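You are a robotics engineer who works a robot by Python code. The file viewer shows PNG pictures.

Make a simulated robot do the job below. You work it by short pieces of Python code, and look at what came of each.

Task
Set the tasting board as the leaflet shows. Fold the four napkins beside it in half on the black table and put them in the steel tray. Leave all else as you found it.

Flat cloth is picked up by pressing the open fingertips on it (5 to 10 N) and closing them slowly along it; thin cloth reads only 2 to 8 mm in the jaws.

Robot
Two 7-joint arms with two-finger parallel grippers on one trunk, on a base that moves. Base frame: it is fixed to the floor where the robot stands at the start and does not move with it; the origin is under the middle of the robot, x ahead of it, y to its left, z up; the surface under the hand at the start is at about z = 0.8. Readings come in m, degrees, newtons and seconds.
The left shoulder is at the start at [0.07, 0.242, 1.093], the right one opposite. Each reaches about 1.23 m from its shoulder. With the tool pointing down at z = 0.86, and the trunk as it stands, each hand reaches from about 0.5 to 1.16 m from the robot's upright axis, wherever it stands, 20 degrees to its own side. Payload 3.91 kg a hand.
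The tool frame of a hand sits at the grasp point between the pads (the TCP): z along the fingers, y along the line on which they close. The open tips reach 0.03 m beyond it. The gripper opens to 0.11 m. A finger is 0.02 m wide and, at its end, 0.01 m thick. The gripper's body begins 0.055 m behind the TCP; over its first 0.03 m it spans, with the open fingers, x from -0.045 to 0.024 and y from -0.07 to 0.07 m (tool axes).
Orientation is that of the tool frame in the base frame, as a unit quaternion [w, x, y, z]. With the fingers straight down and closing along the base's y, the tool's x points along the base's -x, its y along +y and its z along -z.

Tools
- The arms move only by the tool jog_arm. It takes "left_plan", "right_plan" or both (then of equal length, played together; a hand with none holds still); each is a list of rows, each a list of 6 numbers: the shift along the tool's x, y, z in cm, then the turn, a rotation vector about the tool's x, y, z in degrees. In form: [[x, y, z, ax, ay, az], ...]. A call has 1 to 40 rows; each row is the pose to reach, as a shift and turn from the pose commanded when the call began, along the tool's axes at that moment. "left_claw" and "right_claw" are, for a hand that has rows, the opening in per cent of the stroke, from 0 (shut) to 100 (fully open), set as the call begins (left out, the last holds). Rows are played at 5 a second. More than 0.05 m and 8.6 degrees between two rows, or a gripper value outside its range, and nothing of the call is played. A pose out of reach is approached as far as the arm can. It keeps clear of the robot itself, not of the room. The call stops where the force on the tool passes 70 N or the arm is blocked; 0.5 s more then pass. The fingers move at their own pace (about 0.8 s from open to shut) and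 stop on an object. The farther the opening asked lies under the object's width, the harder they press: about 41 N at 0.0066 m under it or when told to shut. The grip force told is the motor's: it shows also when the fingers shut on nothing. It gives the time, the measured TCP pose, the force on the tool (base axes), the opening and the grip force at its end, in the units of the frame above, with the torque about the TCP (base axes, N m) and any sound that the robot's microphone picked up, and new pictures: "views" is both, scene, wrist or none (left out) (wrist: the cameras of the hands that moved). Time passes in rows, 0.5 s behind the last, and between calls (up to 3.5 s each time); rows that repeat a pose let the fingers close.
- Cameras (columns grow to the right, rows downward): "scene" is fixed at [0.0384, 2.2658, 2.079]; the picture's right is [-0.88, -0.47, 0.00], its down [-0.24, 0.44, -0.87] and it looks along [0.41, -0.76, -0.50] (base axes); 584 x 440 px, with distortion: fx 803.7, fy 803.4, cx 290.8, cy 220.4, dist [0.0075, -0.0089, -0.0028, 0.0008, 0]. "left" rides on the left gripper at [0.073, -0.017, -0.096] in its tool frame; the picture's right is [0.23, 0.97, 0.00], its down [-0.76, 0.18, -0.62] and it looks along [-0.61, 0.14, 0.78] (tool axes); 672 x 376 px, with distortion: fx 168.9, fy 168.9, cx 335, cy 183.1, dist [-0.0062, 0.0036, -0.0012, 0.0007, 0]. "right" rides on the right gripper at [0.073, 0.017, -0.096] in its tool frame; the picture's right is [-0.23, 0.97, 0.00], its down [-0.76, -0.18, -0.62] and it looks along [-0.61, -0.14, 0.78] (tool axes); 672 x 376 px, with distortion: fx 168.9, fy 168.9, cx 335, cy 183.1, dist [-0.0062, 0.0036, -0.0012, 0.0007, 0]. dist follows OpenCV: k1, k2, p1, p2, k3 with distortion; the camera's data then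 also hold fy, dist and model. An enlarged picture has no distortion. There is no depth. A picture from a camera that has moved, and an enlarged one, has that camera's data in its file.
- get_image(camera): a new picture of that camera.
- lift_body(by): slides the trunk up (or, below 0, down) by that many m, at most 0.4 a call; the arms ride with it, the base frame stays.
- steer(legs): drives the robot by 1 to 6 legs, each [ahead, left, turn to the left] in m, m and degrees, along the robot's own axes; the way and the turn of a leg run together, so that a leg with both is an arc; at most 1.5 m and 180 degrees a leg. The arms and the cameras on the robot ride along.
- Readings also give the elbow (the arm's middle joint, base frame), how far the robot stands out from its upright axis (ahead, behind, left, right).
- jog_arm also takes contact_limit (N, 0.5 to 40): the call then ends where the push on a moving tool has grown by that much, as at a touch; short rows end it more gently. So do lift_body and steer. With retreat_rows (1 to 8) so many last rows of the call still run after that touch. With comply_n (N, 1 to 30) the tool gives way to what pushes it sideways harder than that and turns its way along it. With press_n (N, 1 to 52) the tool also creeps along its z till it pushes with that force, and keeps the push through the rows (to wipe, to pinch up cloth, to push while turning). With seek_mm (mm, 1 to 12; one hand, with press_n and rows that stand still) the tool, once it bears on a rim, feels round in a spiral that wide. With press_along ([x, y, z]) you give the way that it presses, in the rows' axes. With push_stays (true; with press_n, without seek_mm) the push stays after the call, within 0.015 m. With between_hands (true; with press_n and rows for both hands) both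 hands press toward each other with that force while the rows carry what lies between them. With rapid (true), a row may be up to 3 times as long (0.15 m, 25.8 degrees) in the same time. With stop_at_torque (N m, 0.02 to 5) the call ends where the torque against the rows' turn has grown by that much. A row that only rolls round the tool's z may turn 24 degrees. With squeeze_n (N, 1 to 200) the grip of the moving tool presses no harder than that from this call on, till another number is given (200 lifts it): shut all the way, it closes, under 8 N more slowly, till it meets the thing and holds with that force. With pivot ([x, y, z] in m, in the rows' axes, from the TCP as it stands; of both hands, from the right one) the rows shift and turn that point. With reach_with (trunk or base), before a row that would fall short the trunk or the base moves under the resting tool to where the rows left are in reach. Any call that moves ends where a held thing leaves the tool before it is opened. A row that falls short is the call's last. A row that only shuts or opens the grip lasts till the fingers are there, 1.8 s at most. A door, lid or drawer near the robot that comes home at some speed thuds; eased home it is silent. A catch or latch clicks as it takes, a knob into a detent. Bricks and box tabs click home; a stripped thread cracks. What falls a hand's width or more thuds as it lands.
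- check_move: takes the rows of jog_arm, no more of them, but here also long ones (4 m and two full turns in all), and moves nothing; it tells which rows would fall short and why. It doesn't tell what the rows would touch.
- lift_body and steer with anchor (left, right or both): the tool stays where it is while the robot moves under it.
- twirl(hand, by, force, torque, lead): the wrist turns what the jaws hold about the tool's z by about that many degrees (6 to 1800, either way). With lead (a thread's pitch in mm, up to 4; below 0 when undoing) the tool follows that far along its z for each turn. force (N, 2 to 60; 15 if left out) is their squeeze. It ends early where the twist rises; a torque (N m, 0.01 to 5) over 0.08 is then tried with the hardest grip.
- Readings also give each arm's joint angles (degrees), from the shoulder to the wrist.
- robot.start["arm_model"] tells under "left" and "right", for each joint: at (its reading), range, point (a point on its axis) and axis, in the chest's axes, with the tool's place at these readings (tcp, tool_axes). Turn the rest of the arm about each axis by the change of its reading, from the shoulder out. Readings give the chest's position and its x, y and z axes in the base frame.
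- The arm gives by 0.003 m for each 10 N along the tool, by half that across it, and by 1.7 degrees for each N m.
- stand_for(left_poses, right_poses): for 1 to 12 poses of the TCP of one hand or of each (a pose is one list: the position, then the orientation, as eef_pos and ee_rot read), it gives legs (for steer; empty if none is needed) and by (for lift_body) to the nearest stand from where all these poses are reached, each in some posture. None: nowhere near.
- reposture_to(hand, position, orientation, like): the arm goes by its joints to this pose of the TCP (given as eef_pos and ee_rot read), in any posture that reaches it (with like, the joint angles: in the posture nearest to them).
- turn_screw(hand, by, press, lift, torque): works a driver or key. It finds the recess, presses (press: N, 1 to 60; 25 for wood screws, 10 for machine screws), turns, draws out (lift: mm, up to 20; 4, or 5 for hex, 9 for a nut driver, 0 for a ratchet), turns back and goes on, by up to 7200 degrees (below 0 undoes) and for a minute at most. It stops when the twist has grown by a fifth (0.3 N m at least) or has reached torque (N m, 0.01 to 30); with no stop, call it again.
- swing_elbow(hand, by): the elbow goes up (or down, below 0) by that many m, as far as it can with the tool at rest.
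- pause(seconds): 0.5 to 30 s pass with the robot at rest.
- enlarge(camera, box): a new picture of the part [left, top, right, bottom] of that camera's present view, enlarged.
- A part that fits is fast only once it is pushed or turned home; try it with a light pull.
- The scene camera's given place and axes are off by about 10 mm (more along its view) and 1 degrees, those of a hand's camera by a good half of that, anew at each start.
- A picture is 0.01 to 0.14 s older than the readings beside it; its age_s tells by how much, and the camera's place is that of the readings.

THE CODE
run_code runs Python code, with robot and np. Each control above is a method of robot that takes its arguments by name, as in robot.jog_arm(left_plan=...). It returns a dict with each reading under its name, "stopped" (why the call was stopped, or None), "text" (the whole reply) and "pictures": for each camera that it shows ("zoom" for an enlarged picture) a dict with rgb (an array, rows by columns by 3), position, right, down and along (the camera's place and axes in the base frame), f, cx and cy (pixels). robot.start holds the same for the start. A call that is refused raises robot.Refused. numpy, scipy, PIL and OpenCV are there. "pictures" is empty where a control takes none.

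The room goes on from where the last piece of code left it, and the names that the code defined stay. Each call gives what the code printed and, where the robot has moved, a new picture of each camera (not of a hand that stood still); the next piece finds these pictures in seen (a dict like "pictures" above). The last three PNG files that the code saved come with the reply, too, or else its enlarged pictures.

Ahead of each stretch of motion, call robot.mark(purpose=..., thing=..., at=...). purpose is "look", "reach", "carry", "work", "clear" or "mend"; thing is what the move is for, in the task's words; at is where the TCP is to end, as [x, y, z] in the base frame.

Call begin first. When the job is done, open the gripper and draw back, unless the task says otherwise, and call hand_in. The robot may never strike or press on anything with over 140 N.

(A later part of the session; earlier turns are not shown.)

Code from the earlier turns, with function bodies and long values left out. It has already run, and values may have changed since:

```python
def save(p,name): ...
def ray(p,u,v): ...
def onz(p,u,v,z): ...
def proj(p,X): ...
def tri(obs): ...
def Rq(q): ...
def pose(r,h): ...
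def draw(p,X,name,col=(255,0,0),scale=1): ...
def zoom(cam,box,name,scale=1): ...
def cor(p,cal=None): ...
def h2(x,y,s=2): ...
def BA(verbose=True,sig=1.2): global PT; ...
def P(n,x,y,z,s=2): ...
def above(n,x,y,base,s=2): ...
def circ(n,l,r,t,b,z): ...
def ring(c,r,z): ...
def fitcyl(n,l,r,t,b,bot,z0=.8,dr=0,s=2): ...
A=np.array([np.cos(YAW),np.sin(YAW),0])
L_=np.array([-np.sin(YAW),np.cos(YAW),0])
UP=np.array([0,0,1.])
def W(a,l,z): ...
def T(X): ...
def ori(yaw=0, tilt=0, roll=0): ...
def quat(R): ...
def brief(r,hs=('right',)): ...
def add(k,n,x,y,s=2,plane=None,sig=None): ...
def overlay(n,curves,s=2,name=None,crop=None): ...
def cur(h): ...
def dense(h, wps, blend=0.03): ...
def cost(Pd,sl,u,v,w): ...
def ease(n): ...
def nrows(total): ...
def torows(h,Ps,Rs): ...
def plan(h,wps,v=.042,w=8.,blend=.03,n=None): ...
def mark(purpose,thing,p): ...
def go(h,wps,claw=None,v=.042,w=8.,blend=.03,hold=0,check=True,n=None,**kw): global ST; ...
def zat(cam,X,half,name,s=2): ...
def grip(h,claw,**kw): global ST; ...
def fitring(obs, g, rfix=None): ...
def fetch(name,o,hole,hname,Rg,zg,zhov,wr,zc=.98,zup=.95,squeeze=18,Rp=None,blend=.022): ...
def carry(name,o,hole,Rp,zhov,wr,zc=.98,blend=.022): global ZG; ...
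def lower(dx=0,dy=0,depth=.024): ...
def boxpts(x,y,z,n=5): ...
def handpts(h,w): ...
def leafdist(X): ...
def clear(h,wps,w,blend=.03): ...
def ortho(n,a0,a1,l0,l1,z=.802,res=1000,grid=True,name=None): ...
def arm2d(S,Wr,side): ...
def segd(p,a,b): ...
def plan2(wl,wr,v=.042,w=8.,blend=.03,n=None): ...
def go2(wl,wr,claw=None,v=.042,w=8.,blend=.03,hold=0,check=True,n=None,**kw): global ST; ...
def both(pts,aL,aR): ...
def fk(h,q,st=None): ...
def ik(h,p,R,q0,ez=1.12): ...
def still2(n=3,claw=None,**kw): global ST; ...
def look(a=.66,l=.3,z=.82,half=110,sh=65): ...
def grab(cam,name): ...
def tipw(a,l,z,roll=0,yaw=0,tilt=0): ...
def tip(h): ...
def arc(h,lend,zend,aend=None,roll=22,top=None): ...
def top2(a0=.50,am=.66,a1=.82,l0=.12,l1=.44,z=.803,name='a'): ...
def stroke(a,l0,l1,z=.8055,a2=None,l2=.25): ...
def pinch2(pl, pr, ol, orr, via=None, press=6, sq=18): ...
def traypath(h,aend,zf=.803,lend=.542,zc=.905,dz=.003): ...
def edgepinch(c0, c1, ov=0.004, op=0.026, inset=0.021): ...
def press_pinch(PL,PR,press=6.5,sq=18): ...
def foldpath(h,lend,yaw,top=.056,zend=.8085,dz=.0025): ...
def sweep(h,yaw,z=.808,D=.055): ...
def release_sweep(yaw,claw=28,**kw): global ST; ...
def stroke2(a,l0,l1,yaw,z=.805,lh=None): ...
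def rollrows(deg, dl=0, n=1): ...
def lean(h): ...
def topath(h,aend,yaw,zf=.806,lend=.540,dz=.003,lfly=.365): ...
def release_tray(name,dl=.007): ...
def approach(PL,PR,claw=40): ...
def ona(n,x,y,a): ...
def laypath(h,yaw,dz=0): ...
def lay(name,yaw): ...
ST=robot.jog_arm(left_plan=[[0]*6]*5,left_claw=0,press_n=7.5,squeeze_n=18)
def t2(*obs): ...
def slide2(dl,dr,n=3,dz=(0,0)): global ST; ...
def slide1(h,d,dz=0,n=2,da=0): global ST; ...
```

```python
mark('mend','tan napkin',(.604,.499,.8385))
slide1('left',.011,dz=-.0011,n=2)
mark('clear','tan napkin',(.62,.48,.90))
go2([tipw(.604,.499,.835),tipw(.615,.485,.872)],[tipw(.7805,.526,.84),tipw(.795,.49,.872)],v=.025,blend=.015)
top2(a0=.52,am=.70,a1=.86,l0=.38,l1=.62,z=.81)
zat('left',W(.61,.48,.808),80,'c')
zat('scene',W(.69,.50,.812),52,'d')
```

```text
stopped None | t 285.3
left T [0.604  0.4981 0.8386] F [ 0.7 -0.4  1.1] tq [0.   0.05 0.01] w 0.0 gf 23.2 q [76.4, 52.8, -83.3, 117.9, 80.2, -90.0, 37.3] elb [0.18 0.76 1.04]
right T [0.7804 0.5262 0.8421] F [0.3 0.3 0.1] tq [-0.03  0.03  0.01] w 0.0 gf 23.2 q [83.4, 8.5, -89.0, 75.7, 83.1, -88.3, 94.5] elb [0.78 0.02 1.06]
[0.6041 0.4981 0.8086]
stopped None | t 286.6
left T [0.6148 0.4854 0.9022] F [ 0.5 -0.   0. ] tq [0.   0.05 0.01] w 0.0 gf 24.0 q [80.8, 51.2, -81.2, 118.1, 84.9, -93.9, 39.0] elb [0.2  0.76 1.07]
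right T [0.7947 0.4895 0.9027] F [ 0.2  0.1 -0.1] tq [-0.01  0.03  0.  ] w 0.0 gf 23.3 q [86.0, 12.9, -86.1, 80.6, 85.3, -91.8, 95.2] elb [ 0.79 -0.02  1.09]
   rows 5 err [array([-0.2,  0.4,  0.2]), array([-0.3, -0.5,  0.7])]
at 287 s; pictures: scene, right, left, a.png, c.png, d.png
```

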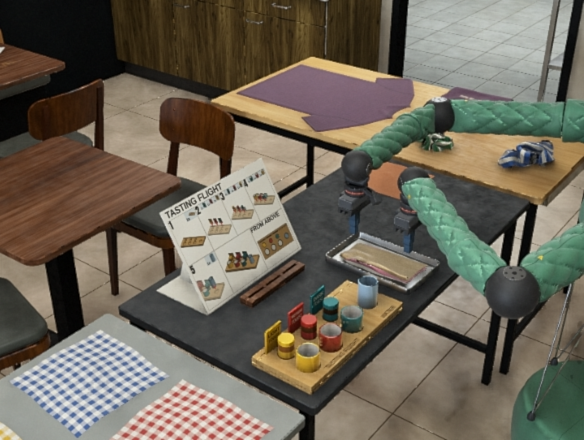

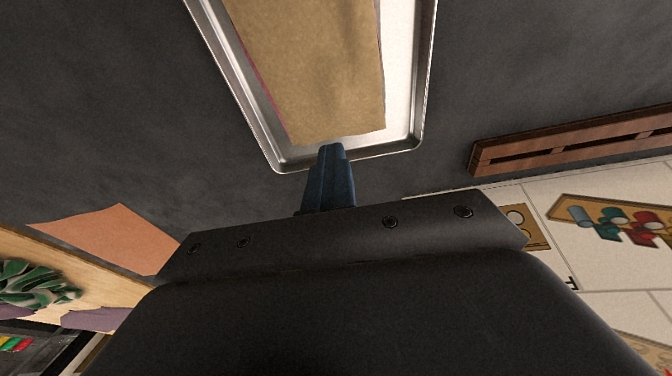

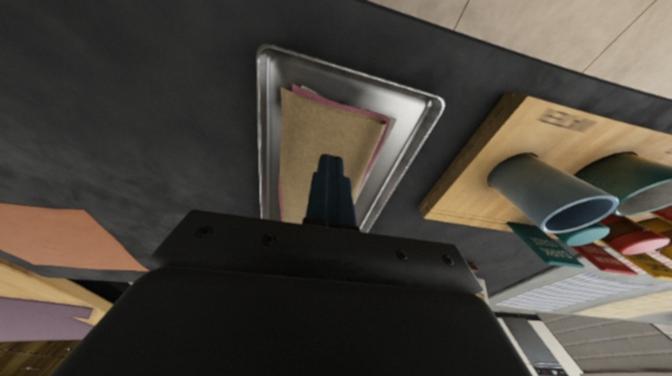

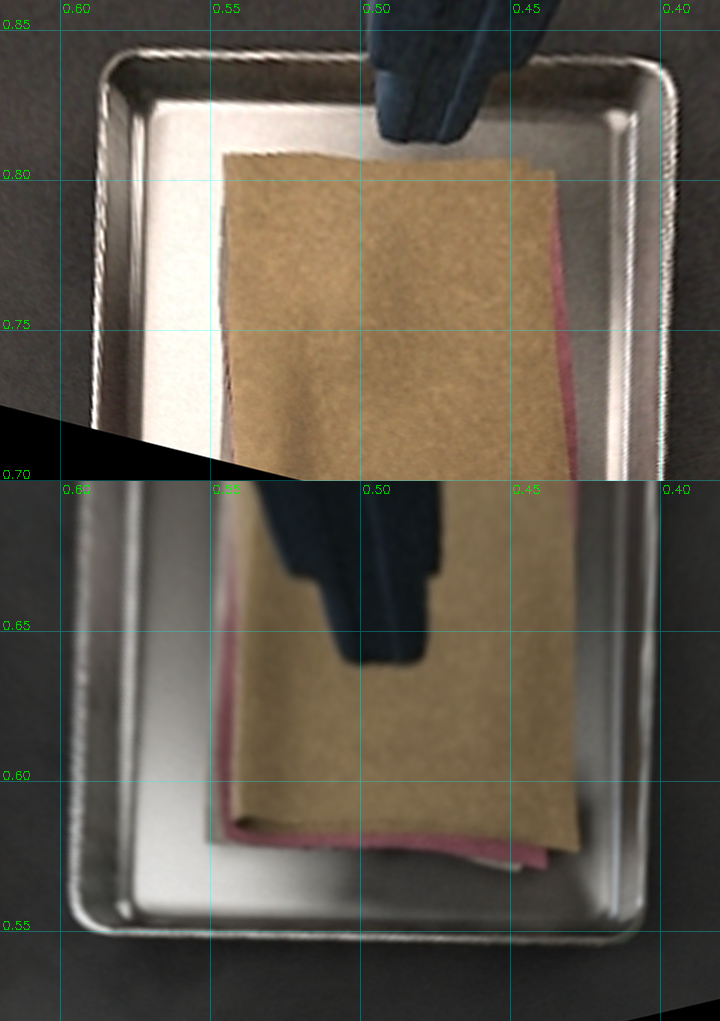

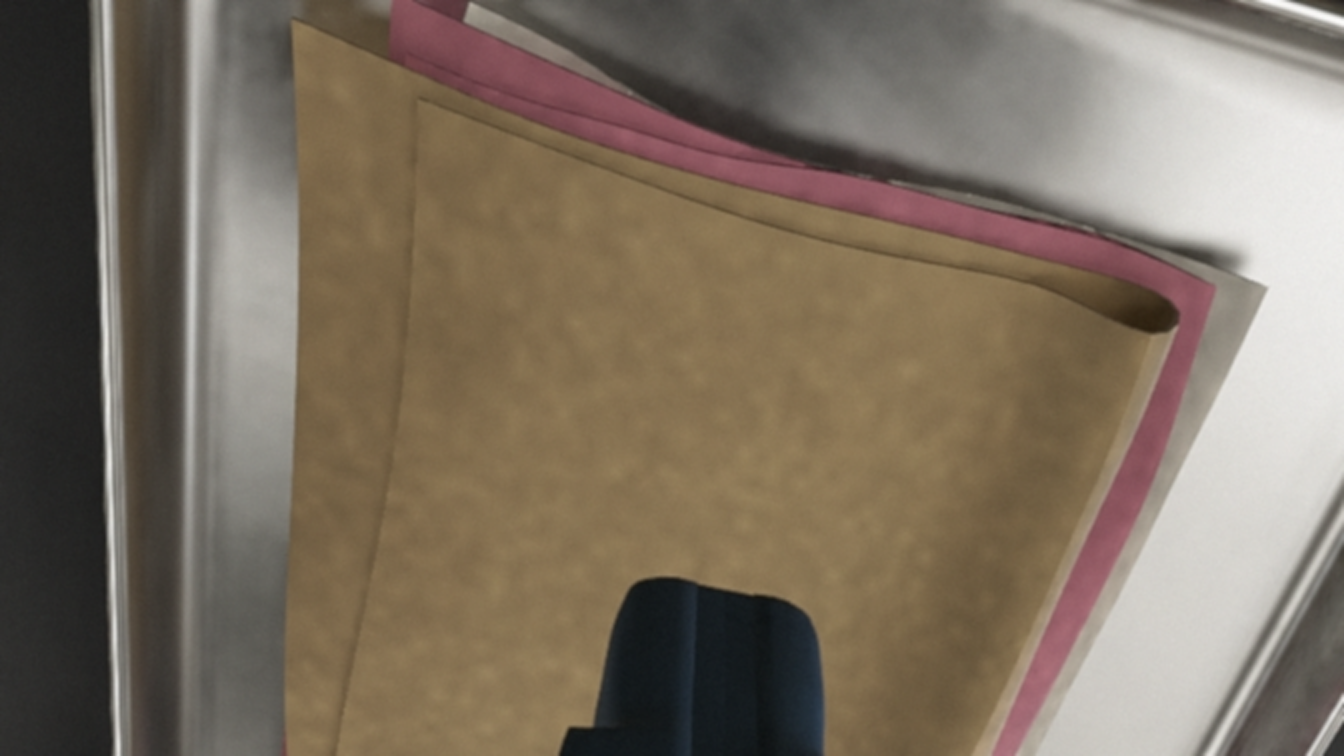

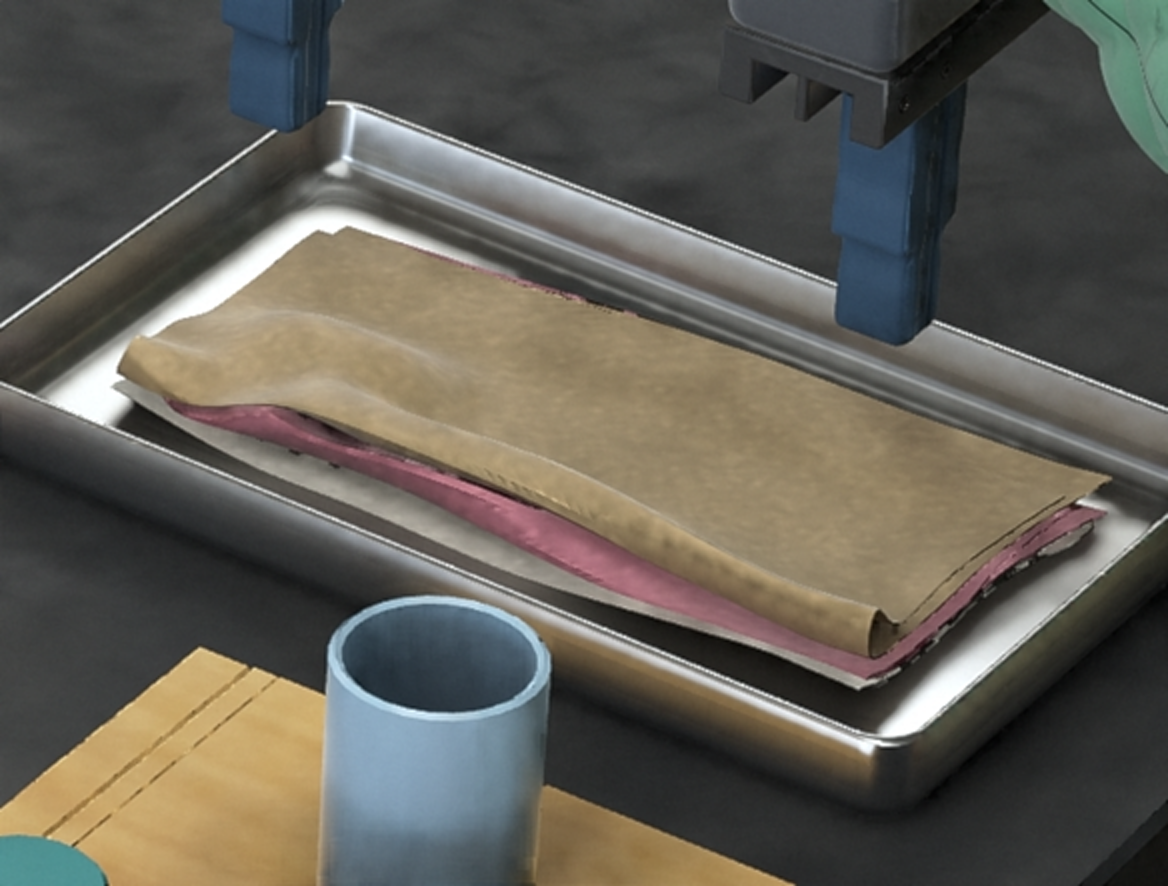

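```python
PL=(.870,.001,1); PR=(1.052,.005,1)
mark('reach','orange napkin',(PL[0],PL[1],.831))
approach(PL,PR)
top2(a0=.81,am=.96,a1=1.11,l0=-.16,l1=.16,z=.8012)
```

```text
stopped None | t 290.9
left T [0.868  0.0002 0.8414] F [ 0.4 -0.1 -0.1] tq [0.02 0.03 0.01] w 0.044 gf 0.1 q [80.4, -5.4, -87.5, 80.8, 79.5, -91.6, 59.2] elb [0.56 0.41 1.03]
right T [1.0537 0.0067 0.8409] F [-0.1  0.4 -0.3] tq [-0.05 -0.01  0.  ] w 0.044 gf 0.1 q [81.9, 55.5, -86.6, 89.5, 84.8, -86.3, 60.4] elb [ 0.77 -0.41  1.07]
   rows 16 err [array([-2. , -0.8, -0.6]), array([ 1.7,  1.7, -1.1])]
at 291 s; pictures: scene, right, left, a.png
```

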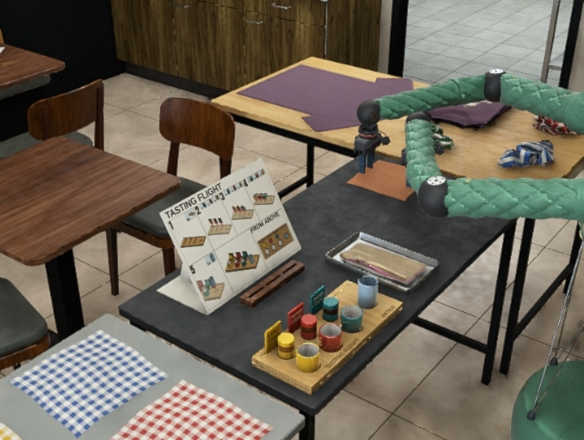

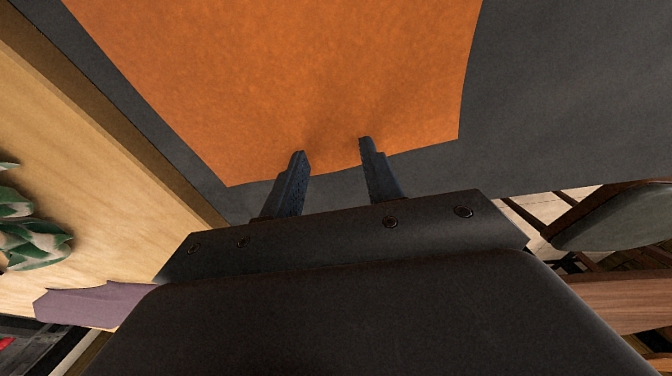

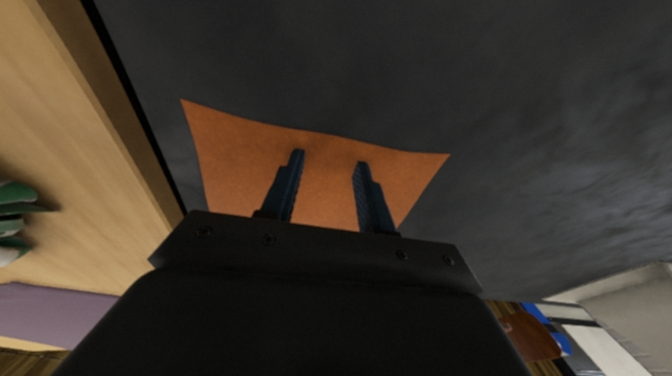

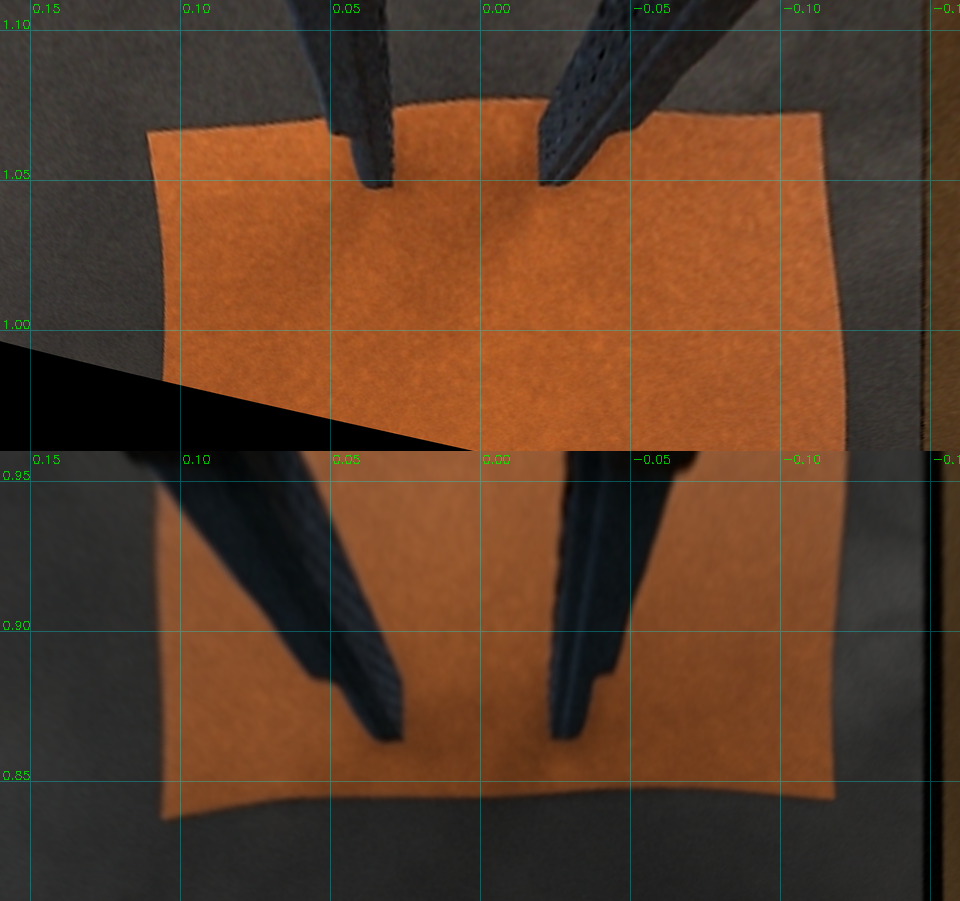

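```python
PL=(.870,-.003,1); PR=(1.052,.000,1)
press_pinch(PL,PR,press=7,sq=20)
top2(a0=.81,am=.96,a1=1.11,l0=-.16,l1=.16,z=.8012)
```

```text
stopped None | t 292.4
left T [ 0.8697 -0.0029  0.8311] F [-0.4  1.9  6.5] tq [ 0.02  0.13 -0.01] w 0.044 gf 0.0 q [79.6, -6.0, -87.8, 79.7, 79.0, -91.2, 58.7] elb [0.56 0.4  1.02]
right T [1.0524 0.0018 0.8308] F [1.  4.4 8.8] tq [-0.07  0.02  0.02] w 0.044 gf 0.3 q [81.0, 55.9, -86.5, 89.5, 84.3, -85.3, 60.1] elb [ 0.77 -0.42  1.07]
   rows 6 err [array([-0.3,  0.1, -1.9]), array([ 0.4,  1.8, -2.2])]
stopped None | t 295.6
left T [ 0.8704 -0.0038  0.831 ] F [ 2.4 -1.   7.9] tq [-0.01  0.06  0.01] w 0.002 gf 21.0 q [79.5, -5.9, -87.6, 79.8, 78.8, -91.1, 58.7] elb [0.56 0.4  1.02]
right T [ 1.0524 -0.0006  0.8309] F [-0.5  0.   6.3] tq [-0.05  0.04 -0.05] w 0.002 gf 20.9 q [80.9, 56.0, -86.4, 89.4, 84.5, -85.9, 59.8] elb [ 0.77 -0.42  1.07]
at 296 s; pictures: scene, right, left, a.png
```

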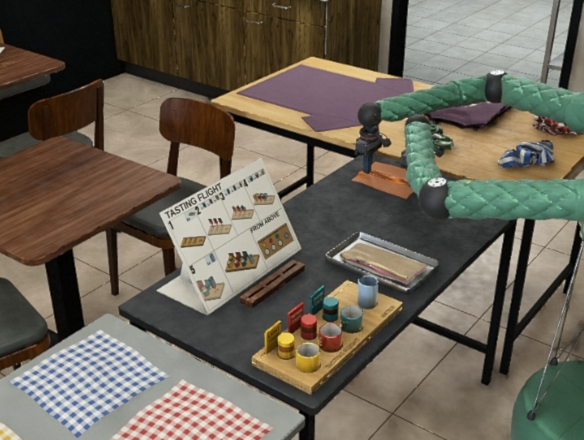

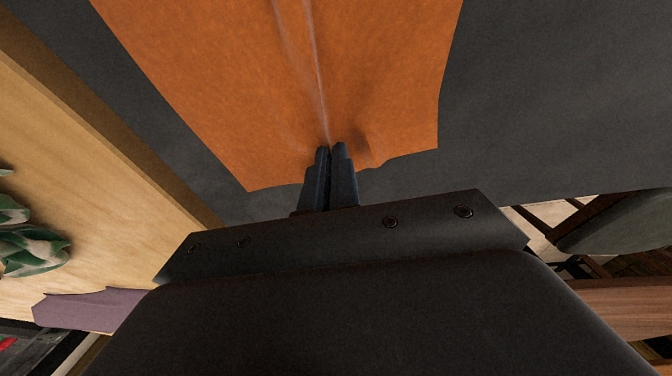

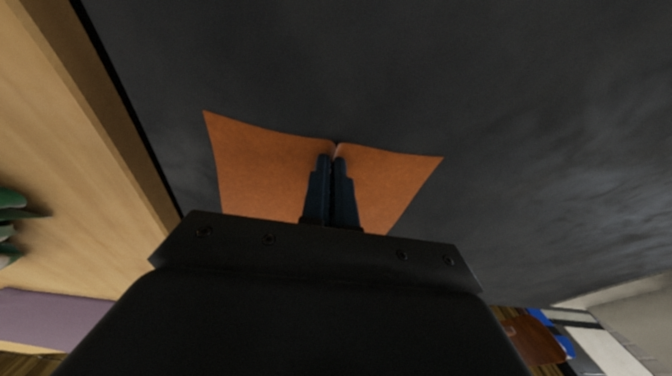

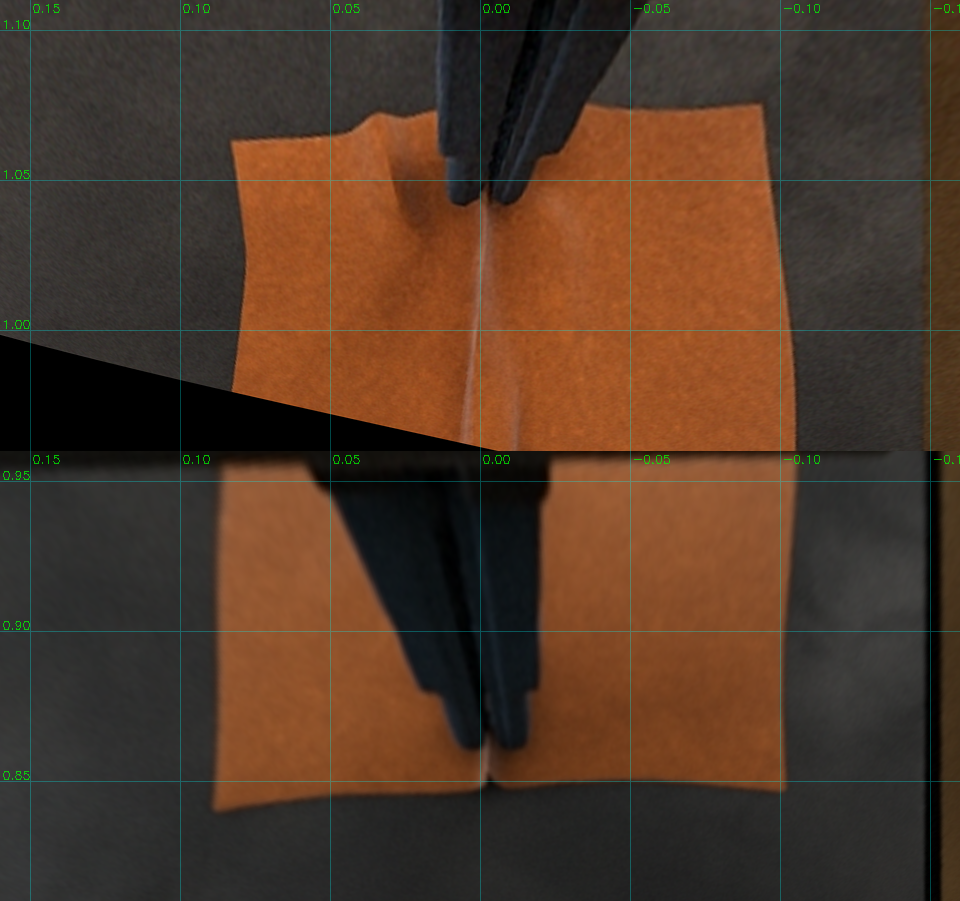

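```python
pl,pr=tip('left'),tip('right')
mark('work','orange napkin',(pl[0],pl[1],.948))
go2([tipw(pl[0],pl[1],.918,yaw=1)],[tipw(pr[0],pr[1],.918,yaw=1)],v=.022)
zat('scene',W(.96,.0,.85),55,'d')
```

```text
stopped None | t 298.1
left T [ 0.8693 -0.0043  0.945 ] F [ 1.7 -0.1 -0.6] tq [0.   0.   0.02] w 0.002 gf 20.9 q [85.0, -6.2, -82.1, 81.3, 82.9, -97.4, 60.5] elb [0.57 0.4  1.08]
right T [ 1.0517 -0.0005  0.945 ] F [-1.   0.2 -0.1] tq [-0.01  0.07 -0.01] w 0.002 gf 20.7 q [86.6, 56.5, -82.7, 90.7, 87.8, -94.3, 60.2] elb [ 0.77 -0.42  1.11]
   rows 7 err [array([-0.9, -0.3, -3. ]), array([-0.7,  0.1, -3. ])]
at 299 s; pictures: scene, right, left, d.png
```

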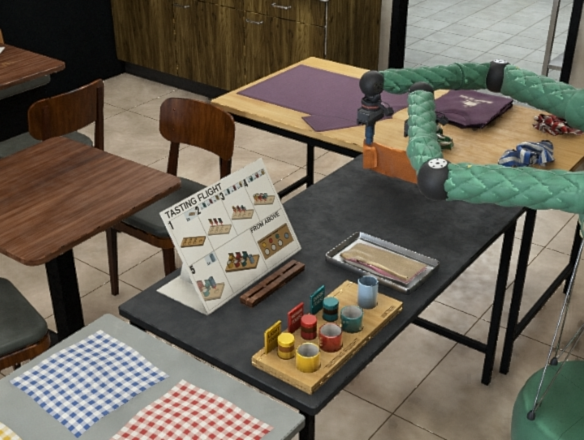

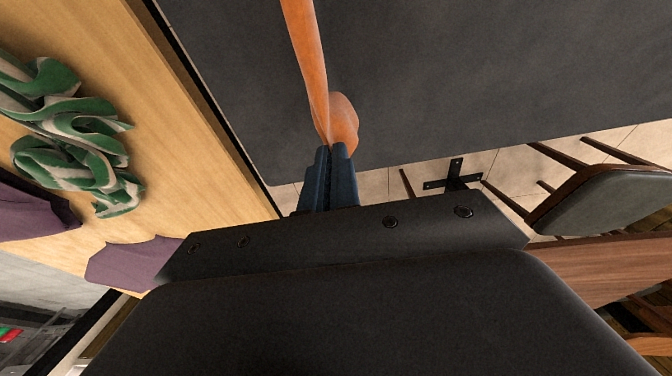

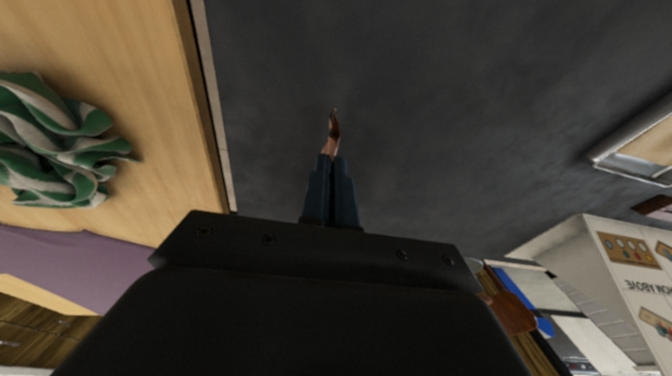

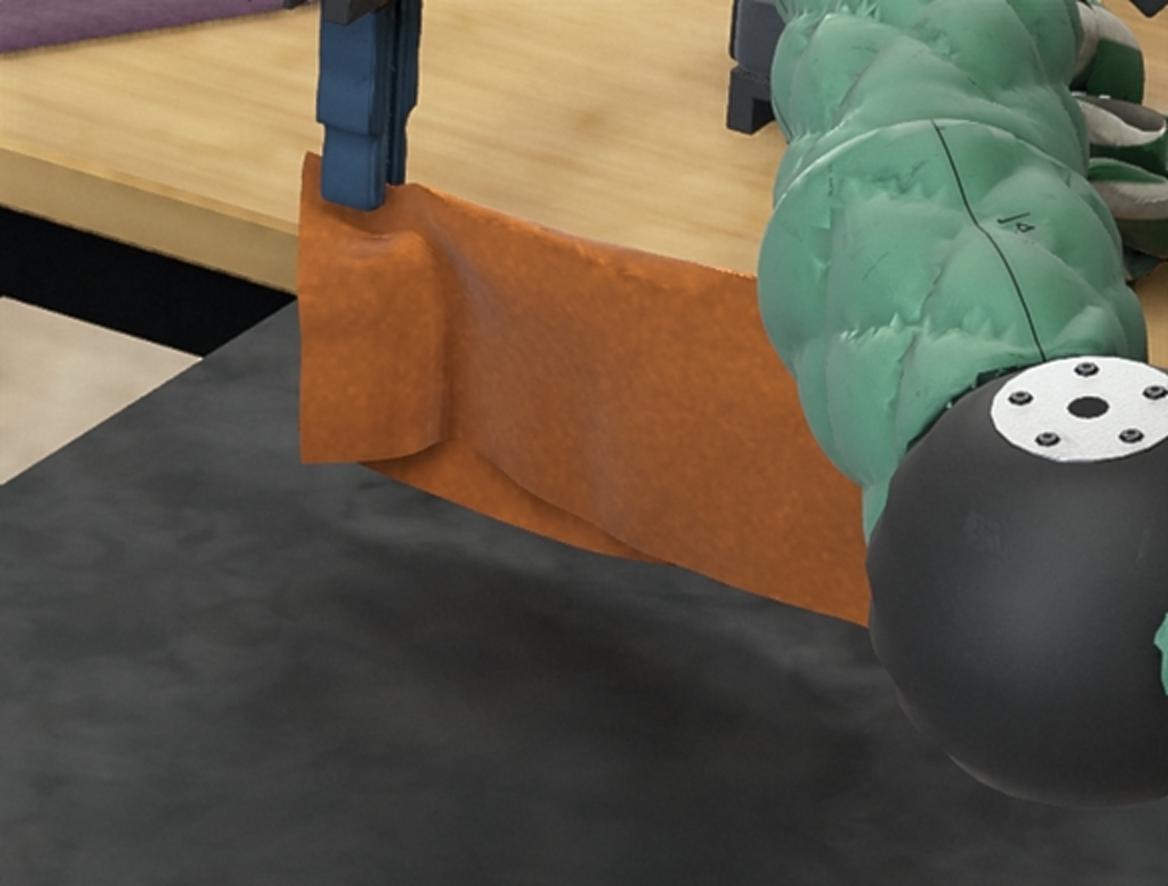

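```python
zat('right',W(1.04,.005,.88),60,'b')
zat('left',W(.86,.0,.87),50,'c')
zat('scene',W(1.03,.0,.86),32,'d')
```

```text
at 299 s; pictures: b.png, c.png, d.png
```

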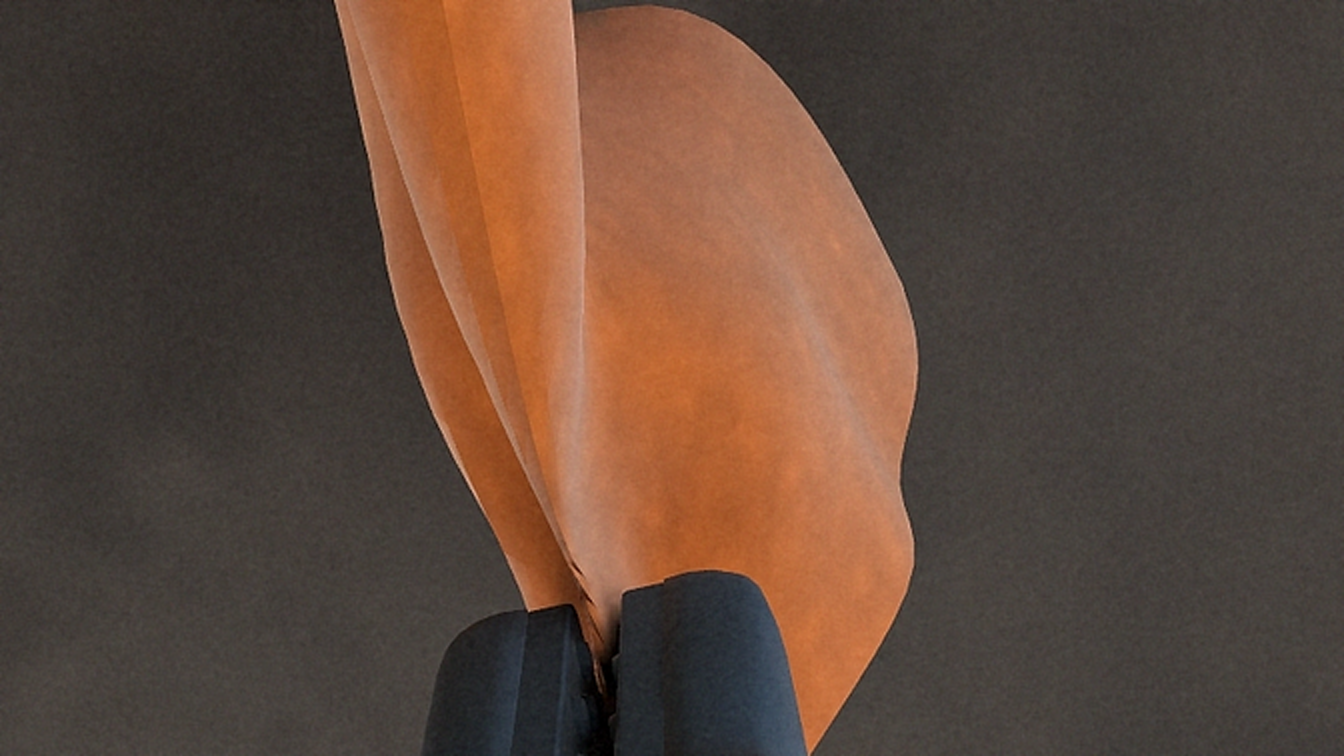

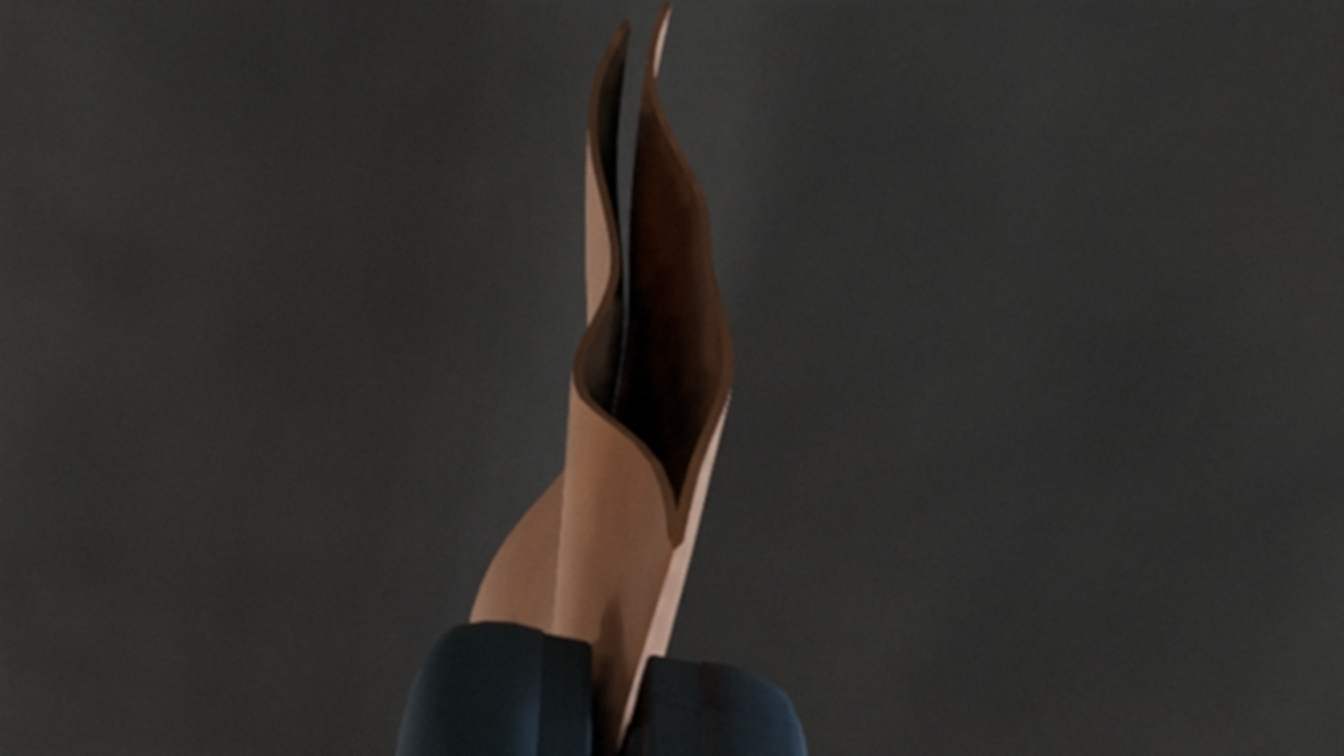

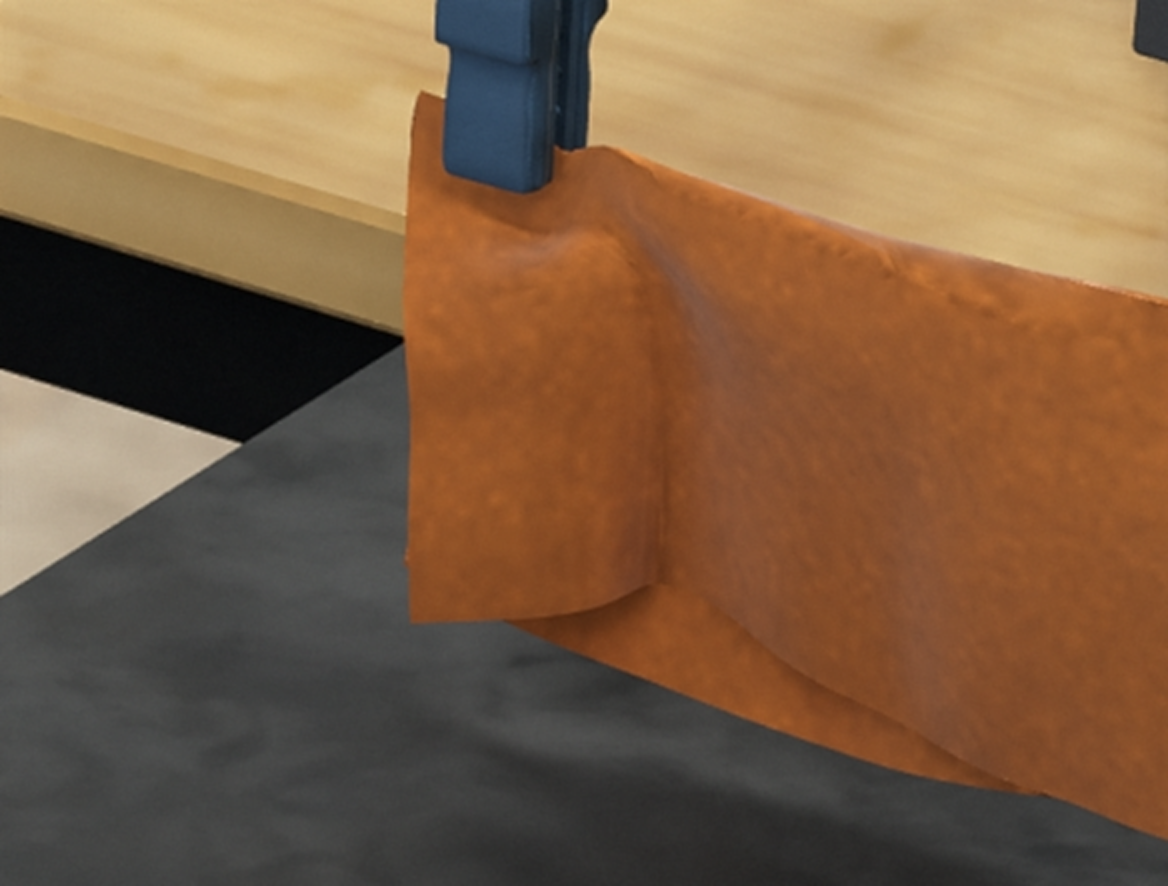

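```python
def laypath2(h,yaw):
    p=tip(h); k=-np.tan(np.radians(yaw))
    pts=[(.020,.905,-4),(.055,.899,-8),(.090,.884,-12),(.122,.858,-16),(.145,.832,-18),(.157,.820,-18)]
    return [tipw(p[0]+k*d,p[1]+d,z,r,yaw=yaw) for d,z,r in pts]
pl=tip('left'); mark('work','orange napkin',(pl[0],pl[1]+.166,.85))
go2(laypath2('left',1),laypath2('right',1),v=.021,blend=.02)
print(tip('left'),tip('right'))
top2(a0=.81,am=.96,a1=1.11,l0=-.02,l1=.24,z=.803)
zat('scene',W(.96,.11,.81),50,'d')
zat('right',W(1.03,.10,.803),110,'b')
```

```text
stopped None | t 301.1
left T [0.8662 0.1619 0.8474] F [ 2.4 -0.  -0.4] tq [ 0.   -0.04  0.02] w 0.002 gf 21.1 q [73.2, 11.7, -76.9, 87.5, 84.9, -85.0, 46.5] elb [0.48 0.54 0.97]
right T [1.0492 0.1652 0.8486] F [-2.1 -0.3 -0.3] tq [ 0.05  0.07 -0.03] w 0.002 gf 20.5 q [85.5, 35.3, -91.5, 76.1, 79.8, -101.3, 67.3] elb [ 0.82 -0.23  1.08]
   rows 11 err [array([-0.3, -0.3, -1.1]), array([ 0.6, -0.6,  0.1])]
[0.8663 0.1526 0.8189] [1.0494 0.1559 0.8201]
at 301 s; pictures: scene, right, left, a.png, d.png, b.png
```

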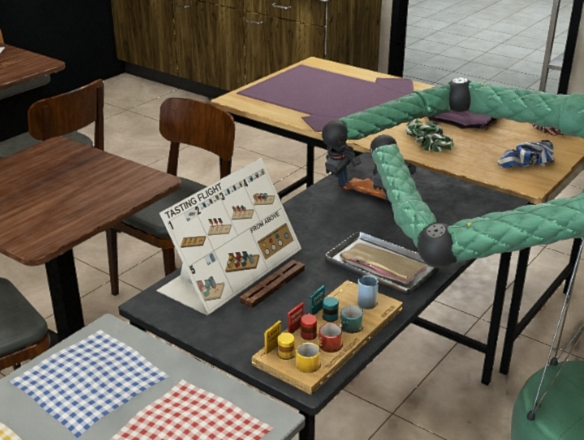

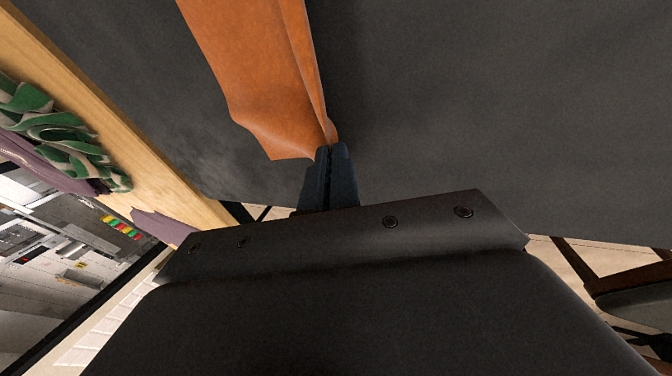

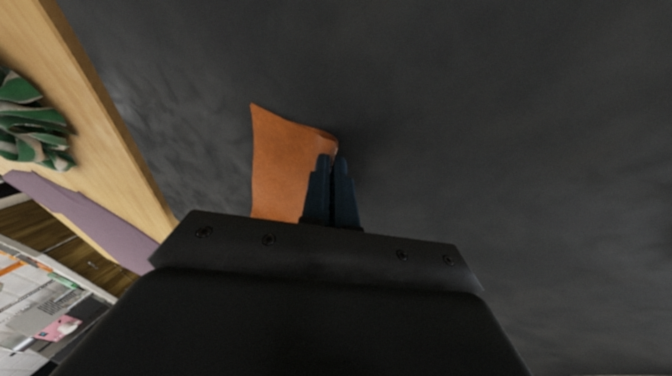

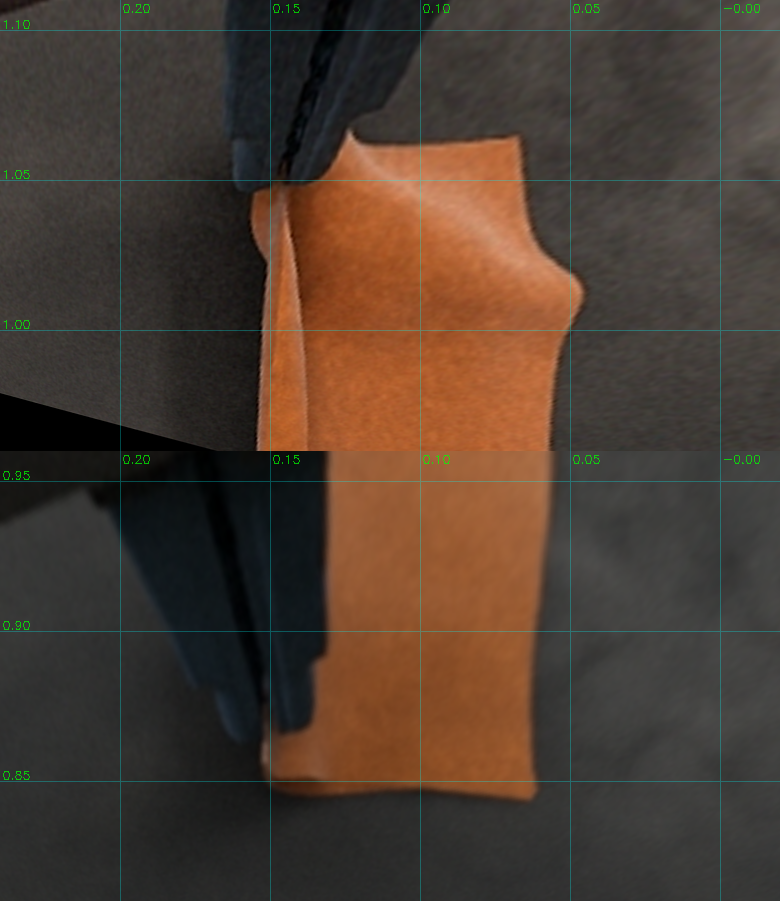

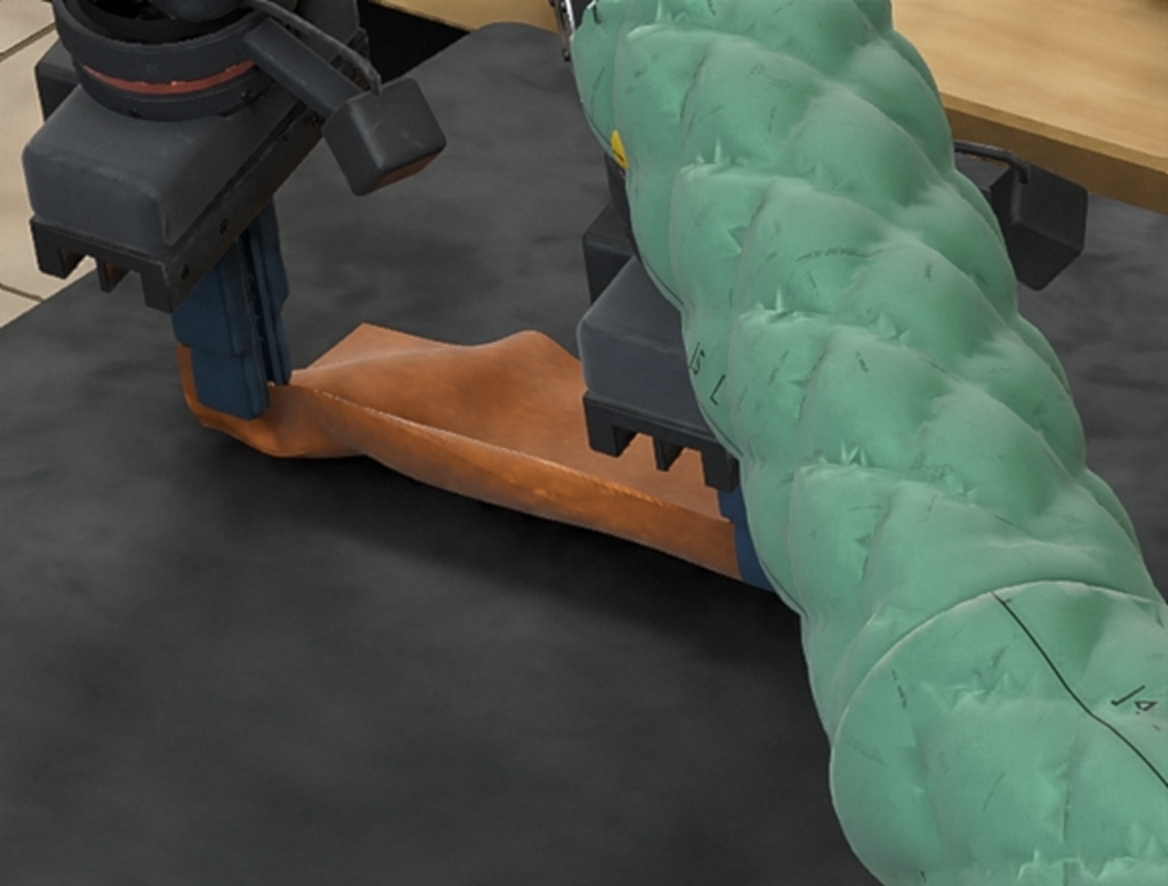

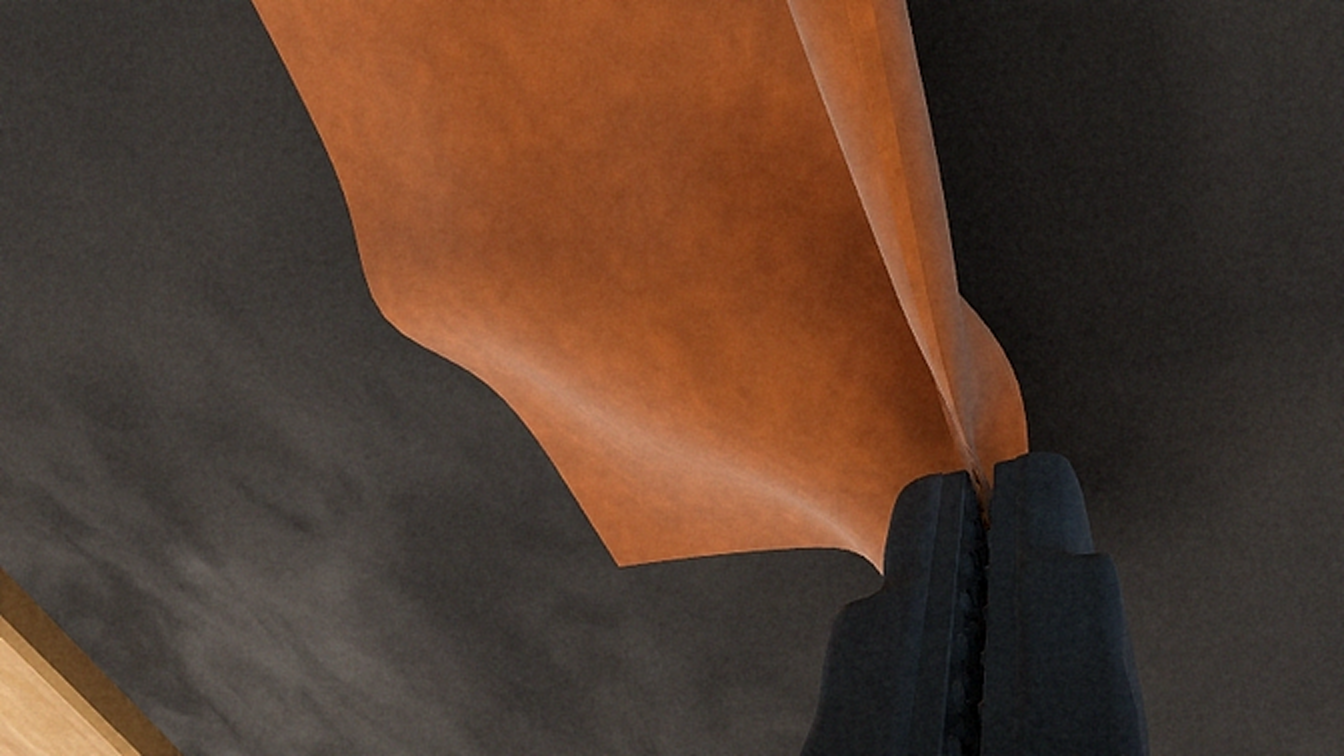

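```python
pl,pr=tip('left'),tip('right'); yaw=1
mark('clear','orange napkin',(pl[0],pl[1]+.01,.87))
go2([tipw(pl[0],pl[1]+.004,.826,-16,yaw),tipw(pl[0]+.004,pl[1]+.01,.842,0,yaw)],[tipw(pr[0],pr[1]+.004,.826,-16,yaw),tipw(pr[0]-.004,pr[1]+.01,.842,0,yaw)],claw=27,n=4,blend=.005)
top2(a0=.81,am=.96,a1=1.11,l0=-.02,l1=.24,z=.803)
zat('scene',W(.96,.11,.81),50,'d')
zat('right',W(1.03,.11,.803),110,'b')
```

```text
stopped None | t 302.5
left T [0.8703 0.1624 0.8723] F [ 0.6 -0.1 -0.1] tq [0.03 0.06 0.  ] w 0.03 gf 0.1 q [81.0, 8.0, -83.7, 86.8, 80.0, -94.1, 51.6] elb [0.51 0.52 1.04]
right T [1.0459 0.1666 0.8717] F [0.1 0.6 0.1] tq [-0.08  0.03  0.01] w 0.03 gf 0.1 q [83.8, 41.3, -85.1, 82.0, 84.5, -89.6, 66.9] elb [ 0.81 -0.29  1.08]
   rows 4 err [array([-0. , -0.1,  0.3]), array([ 0.5,  0.7, -0.3])]
at 303 s; pictures: scene, right, left, a.png, d.png, b.png
```

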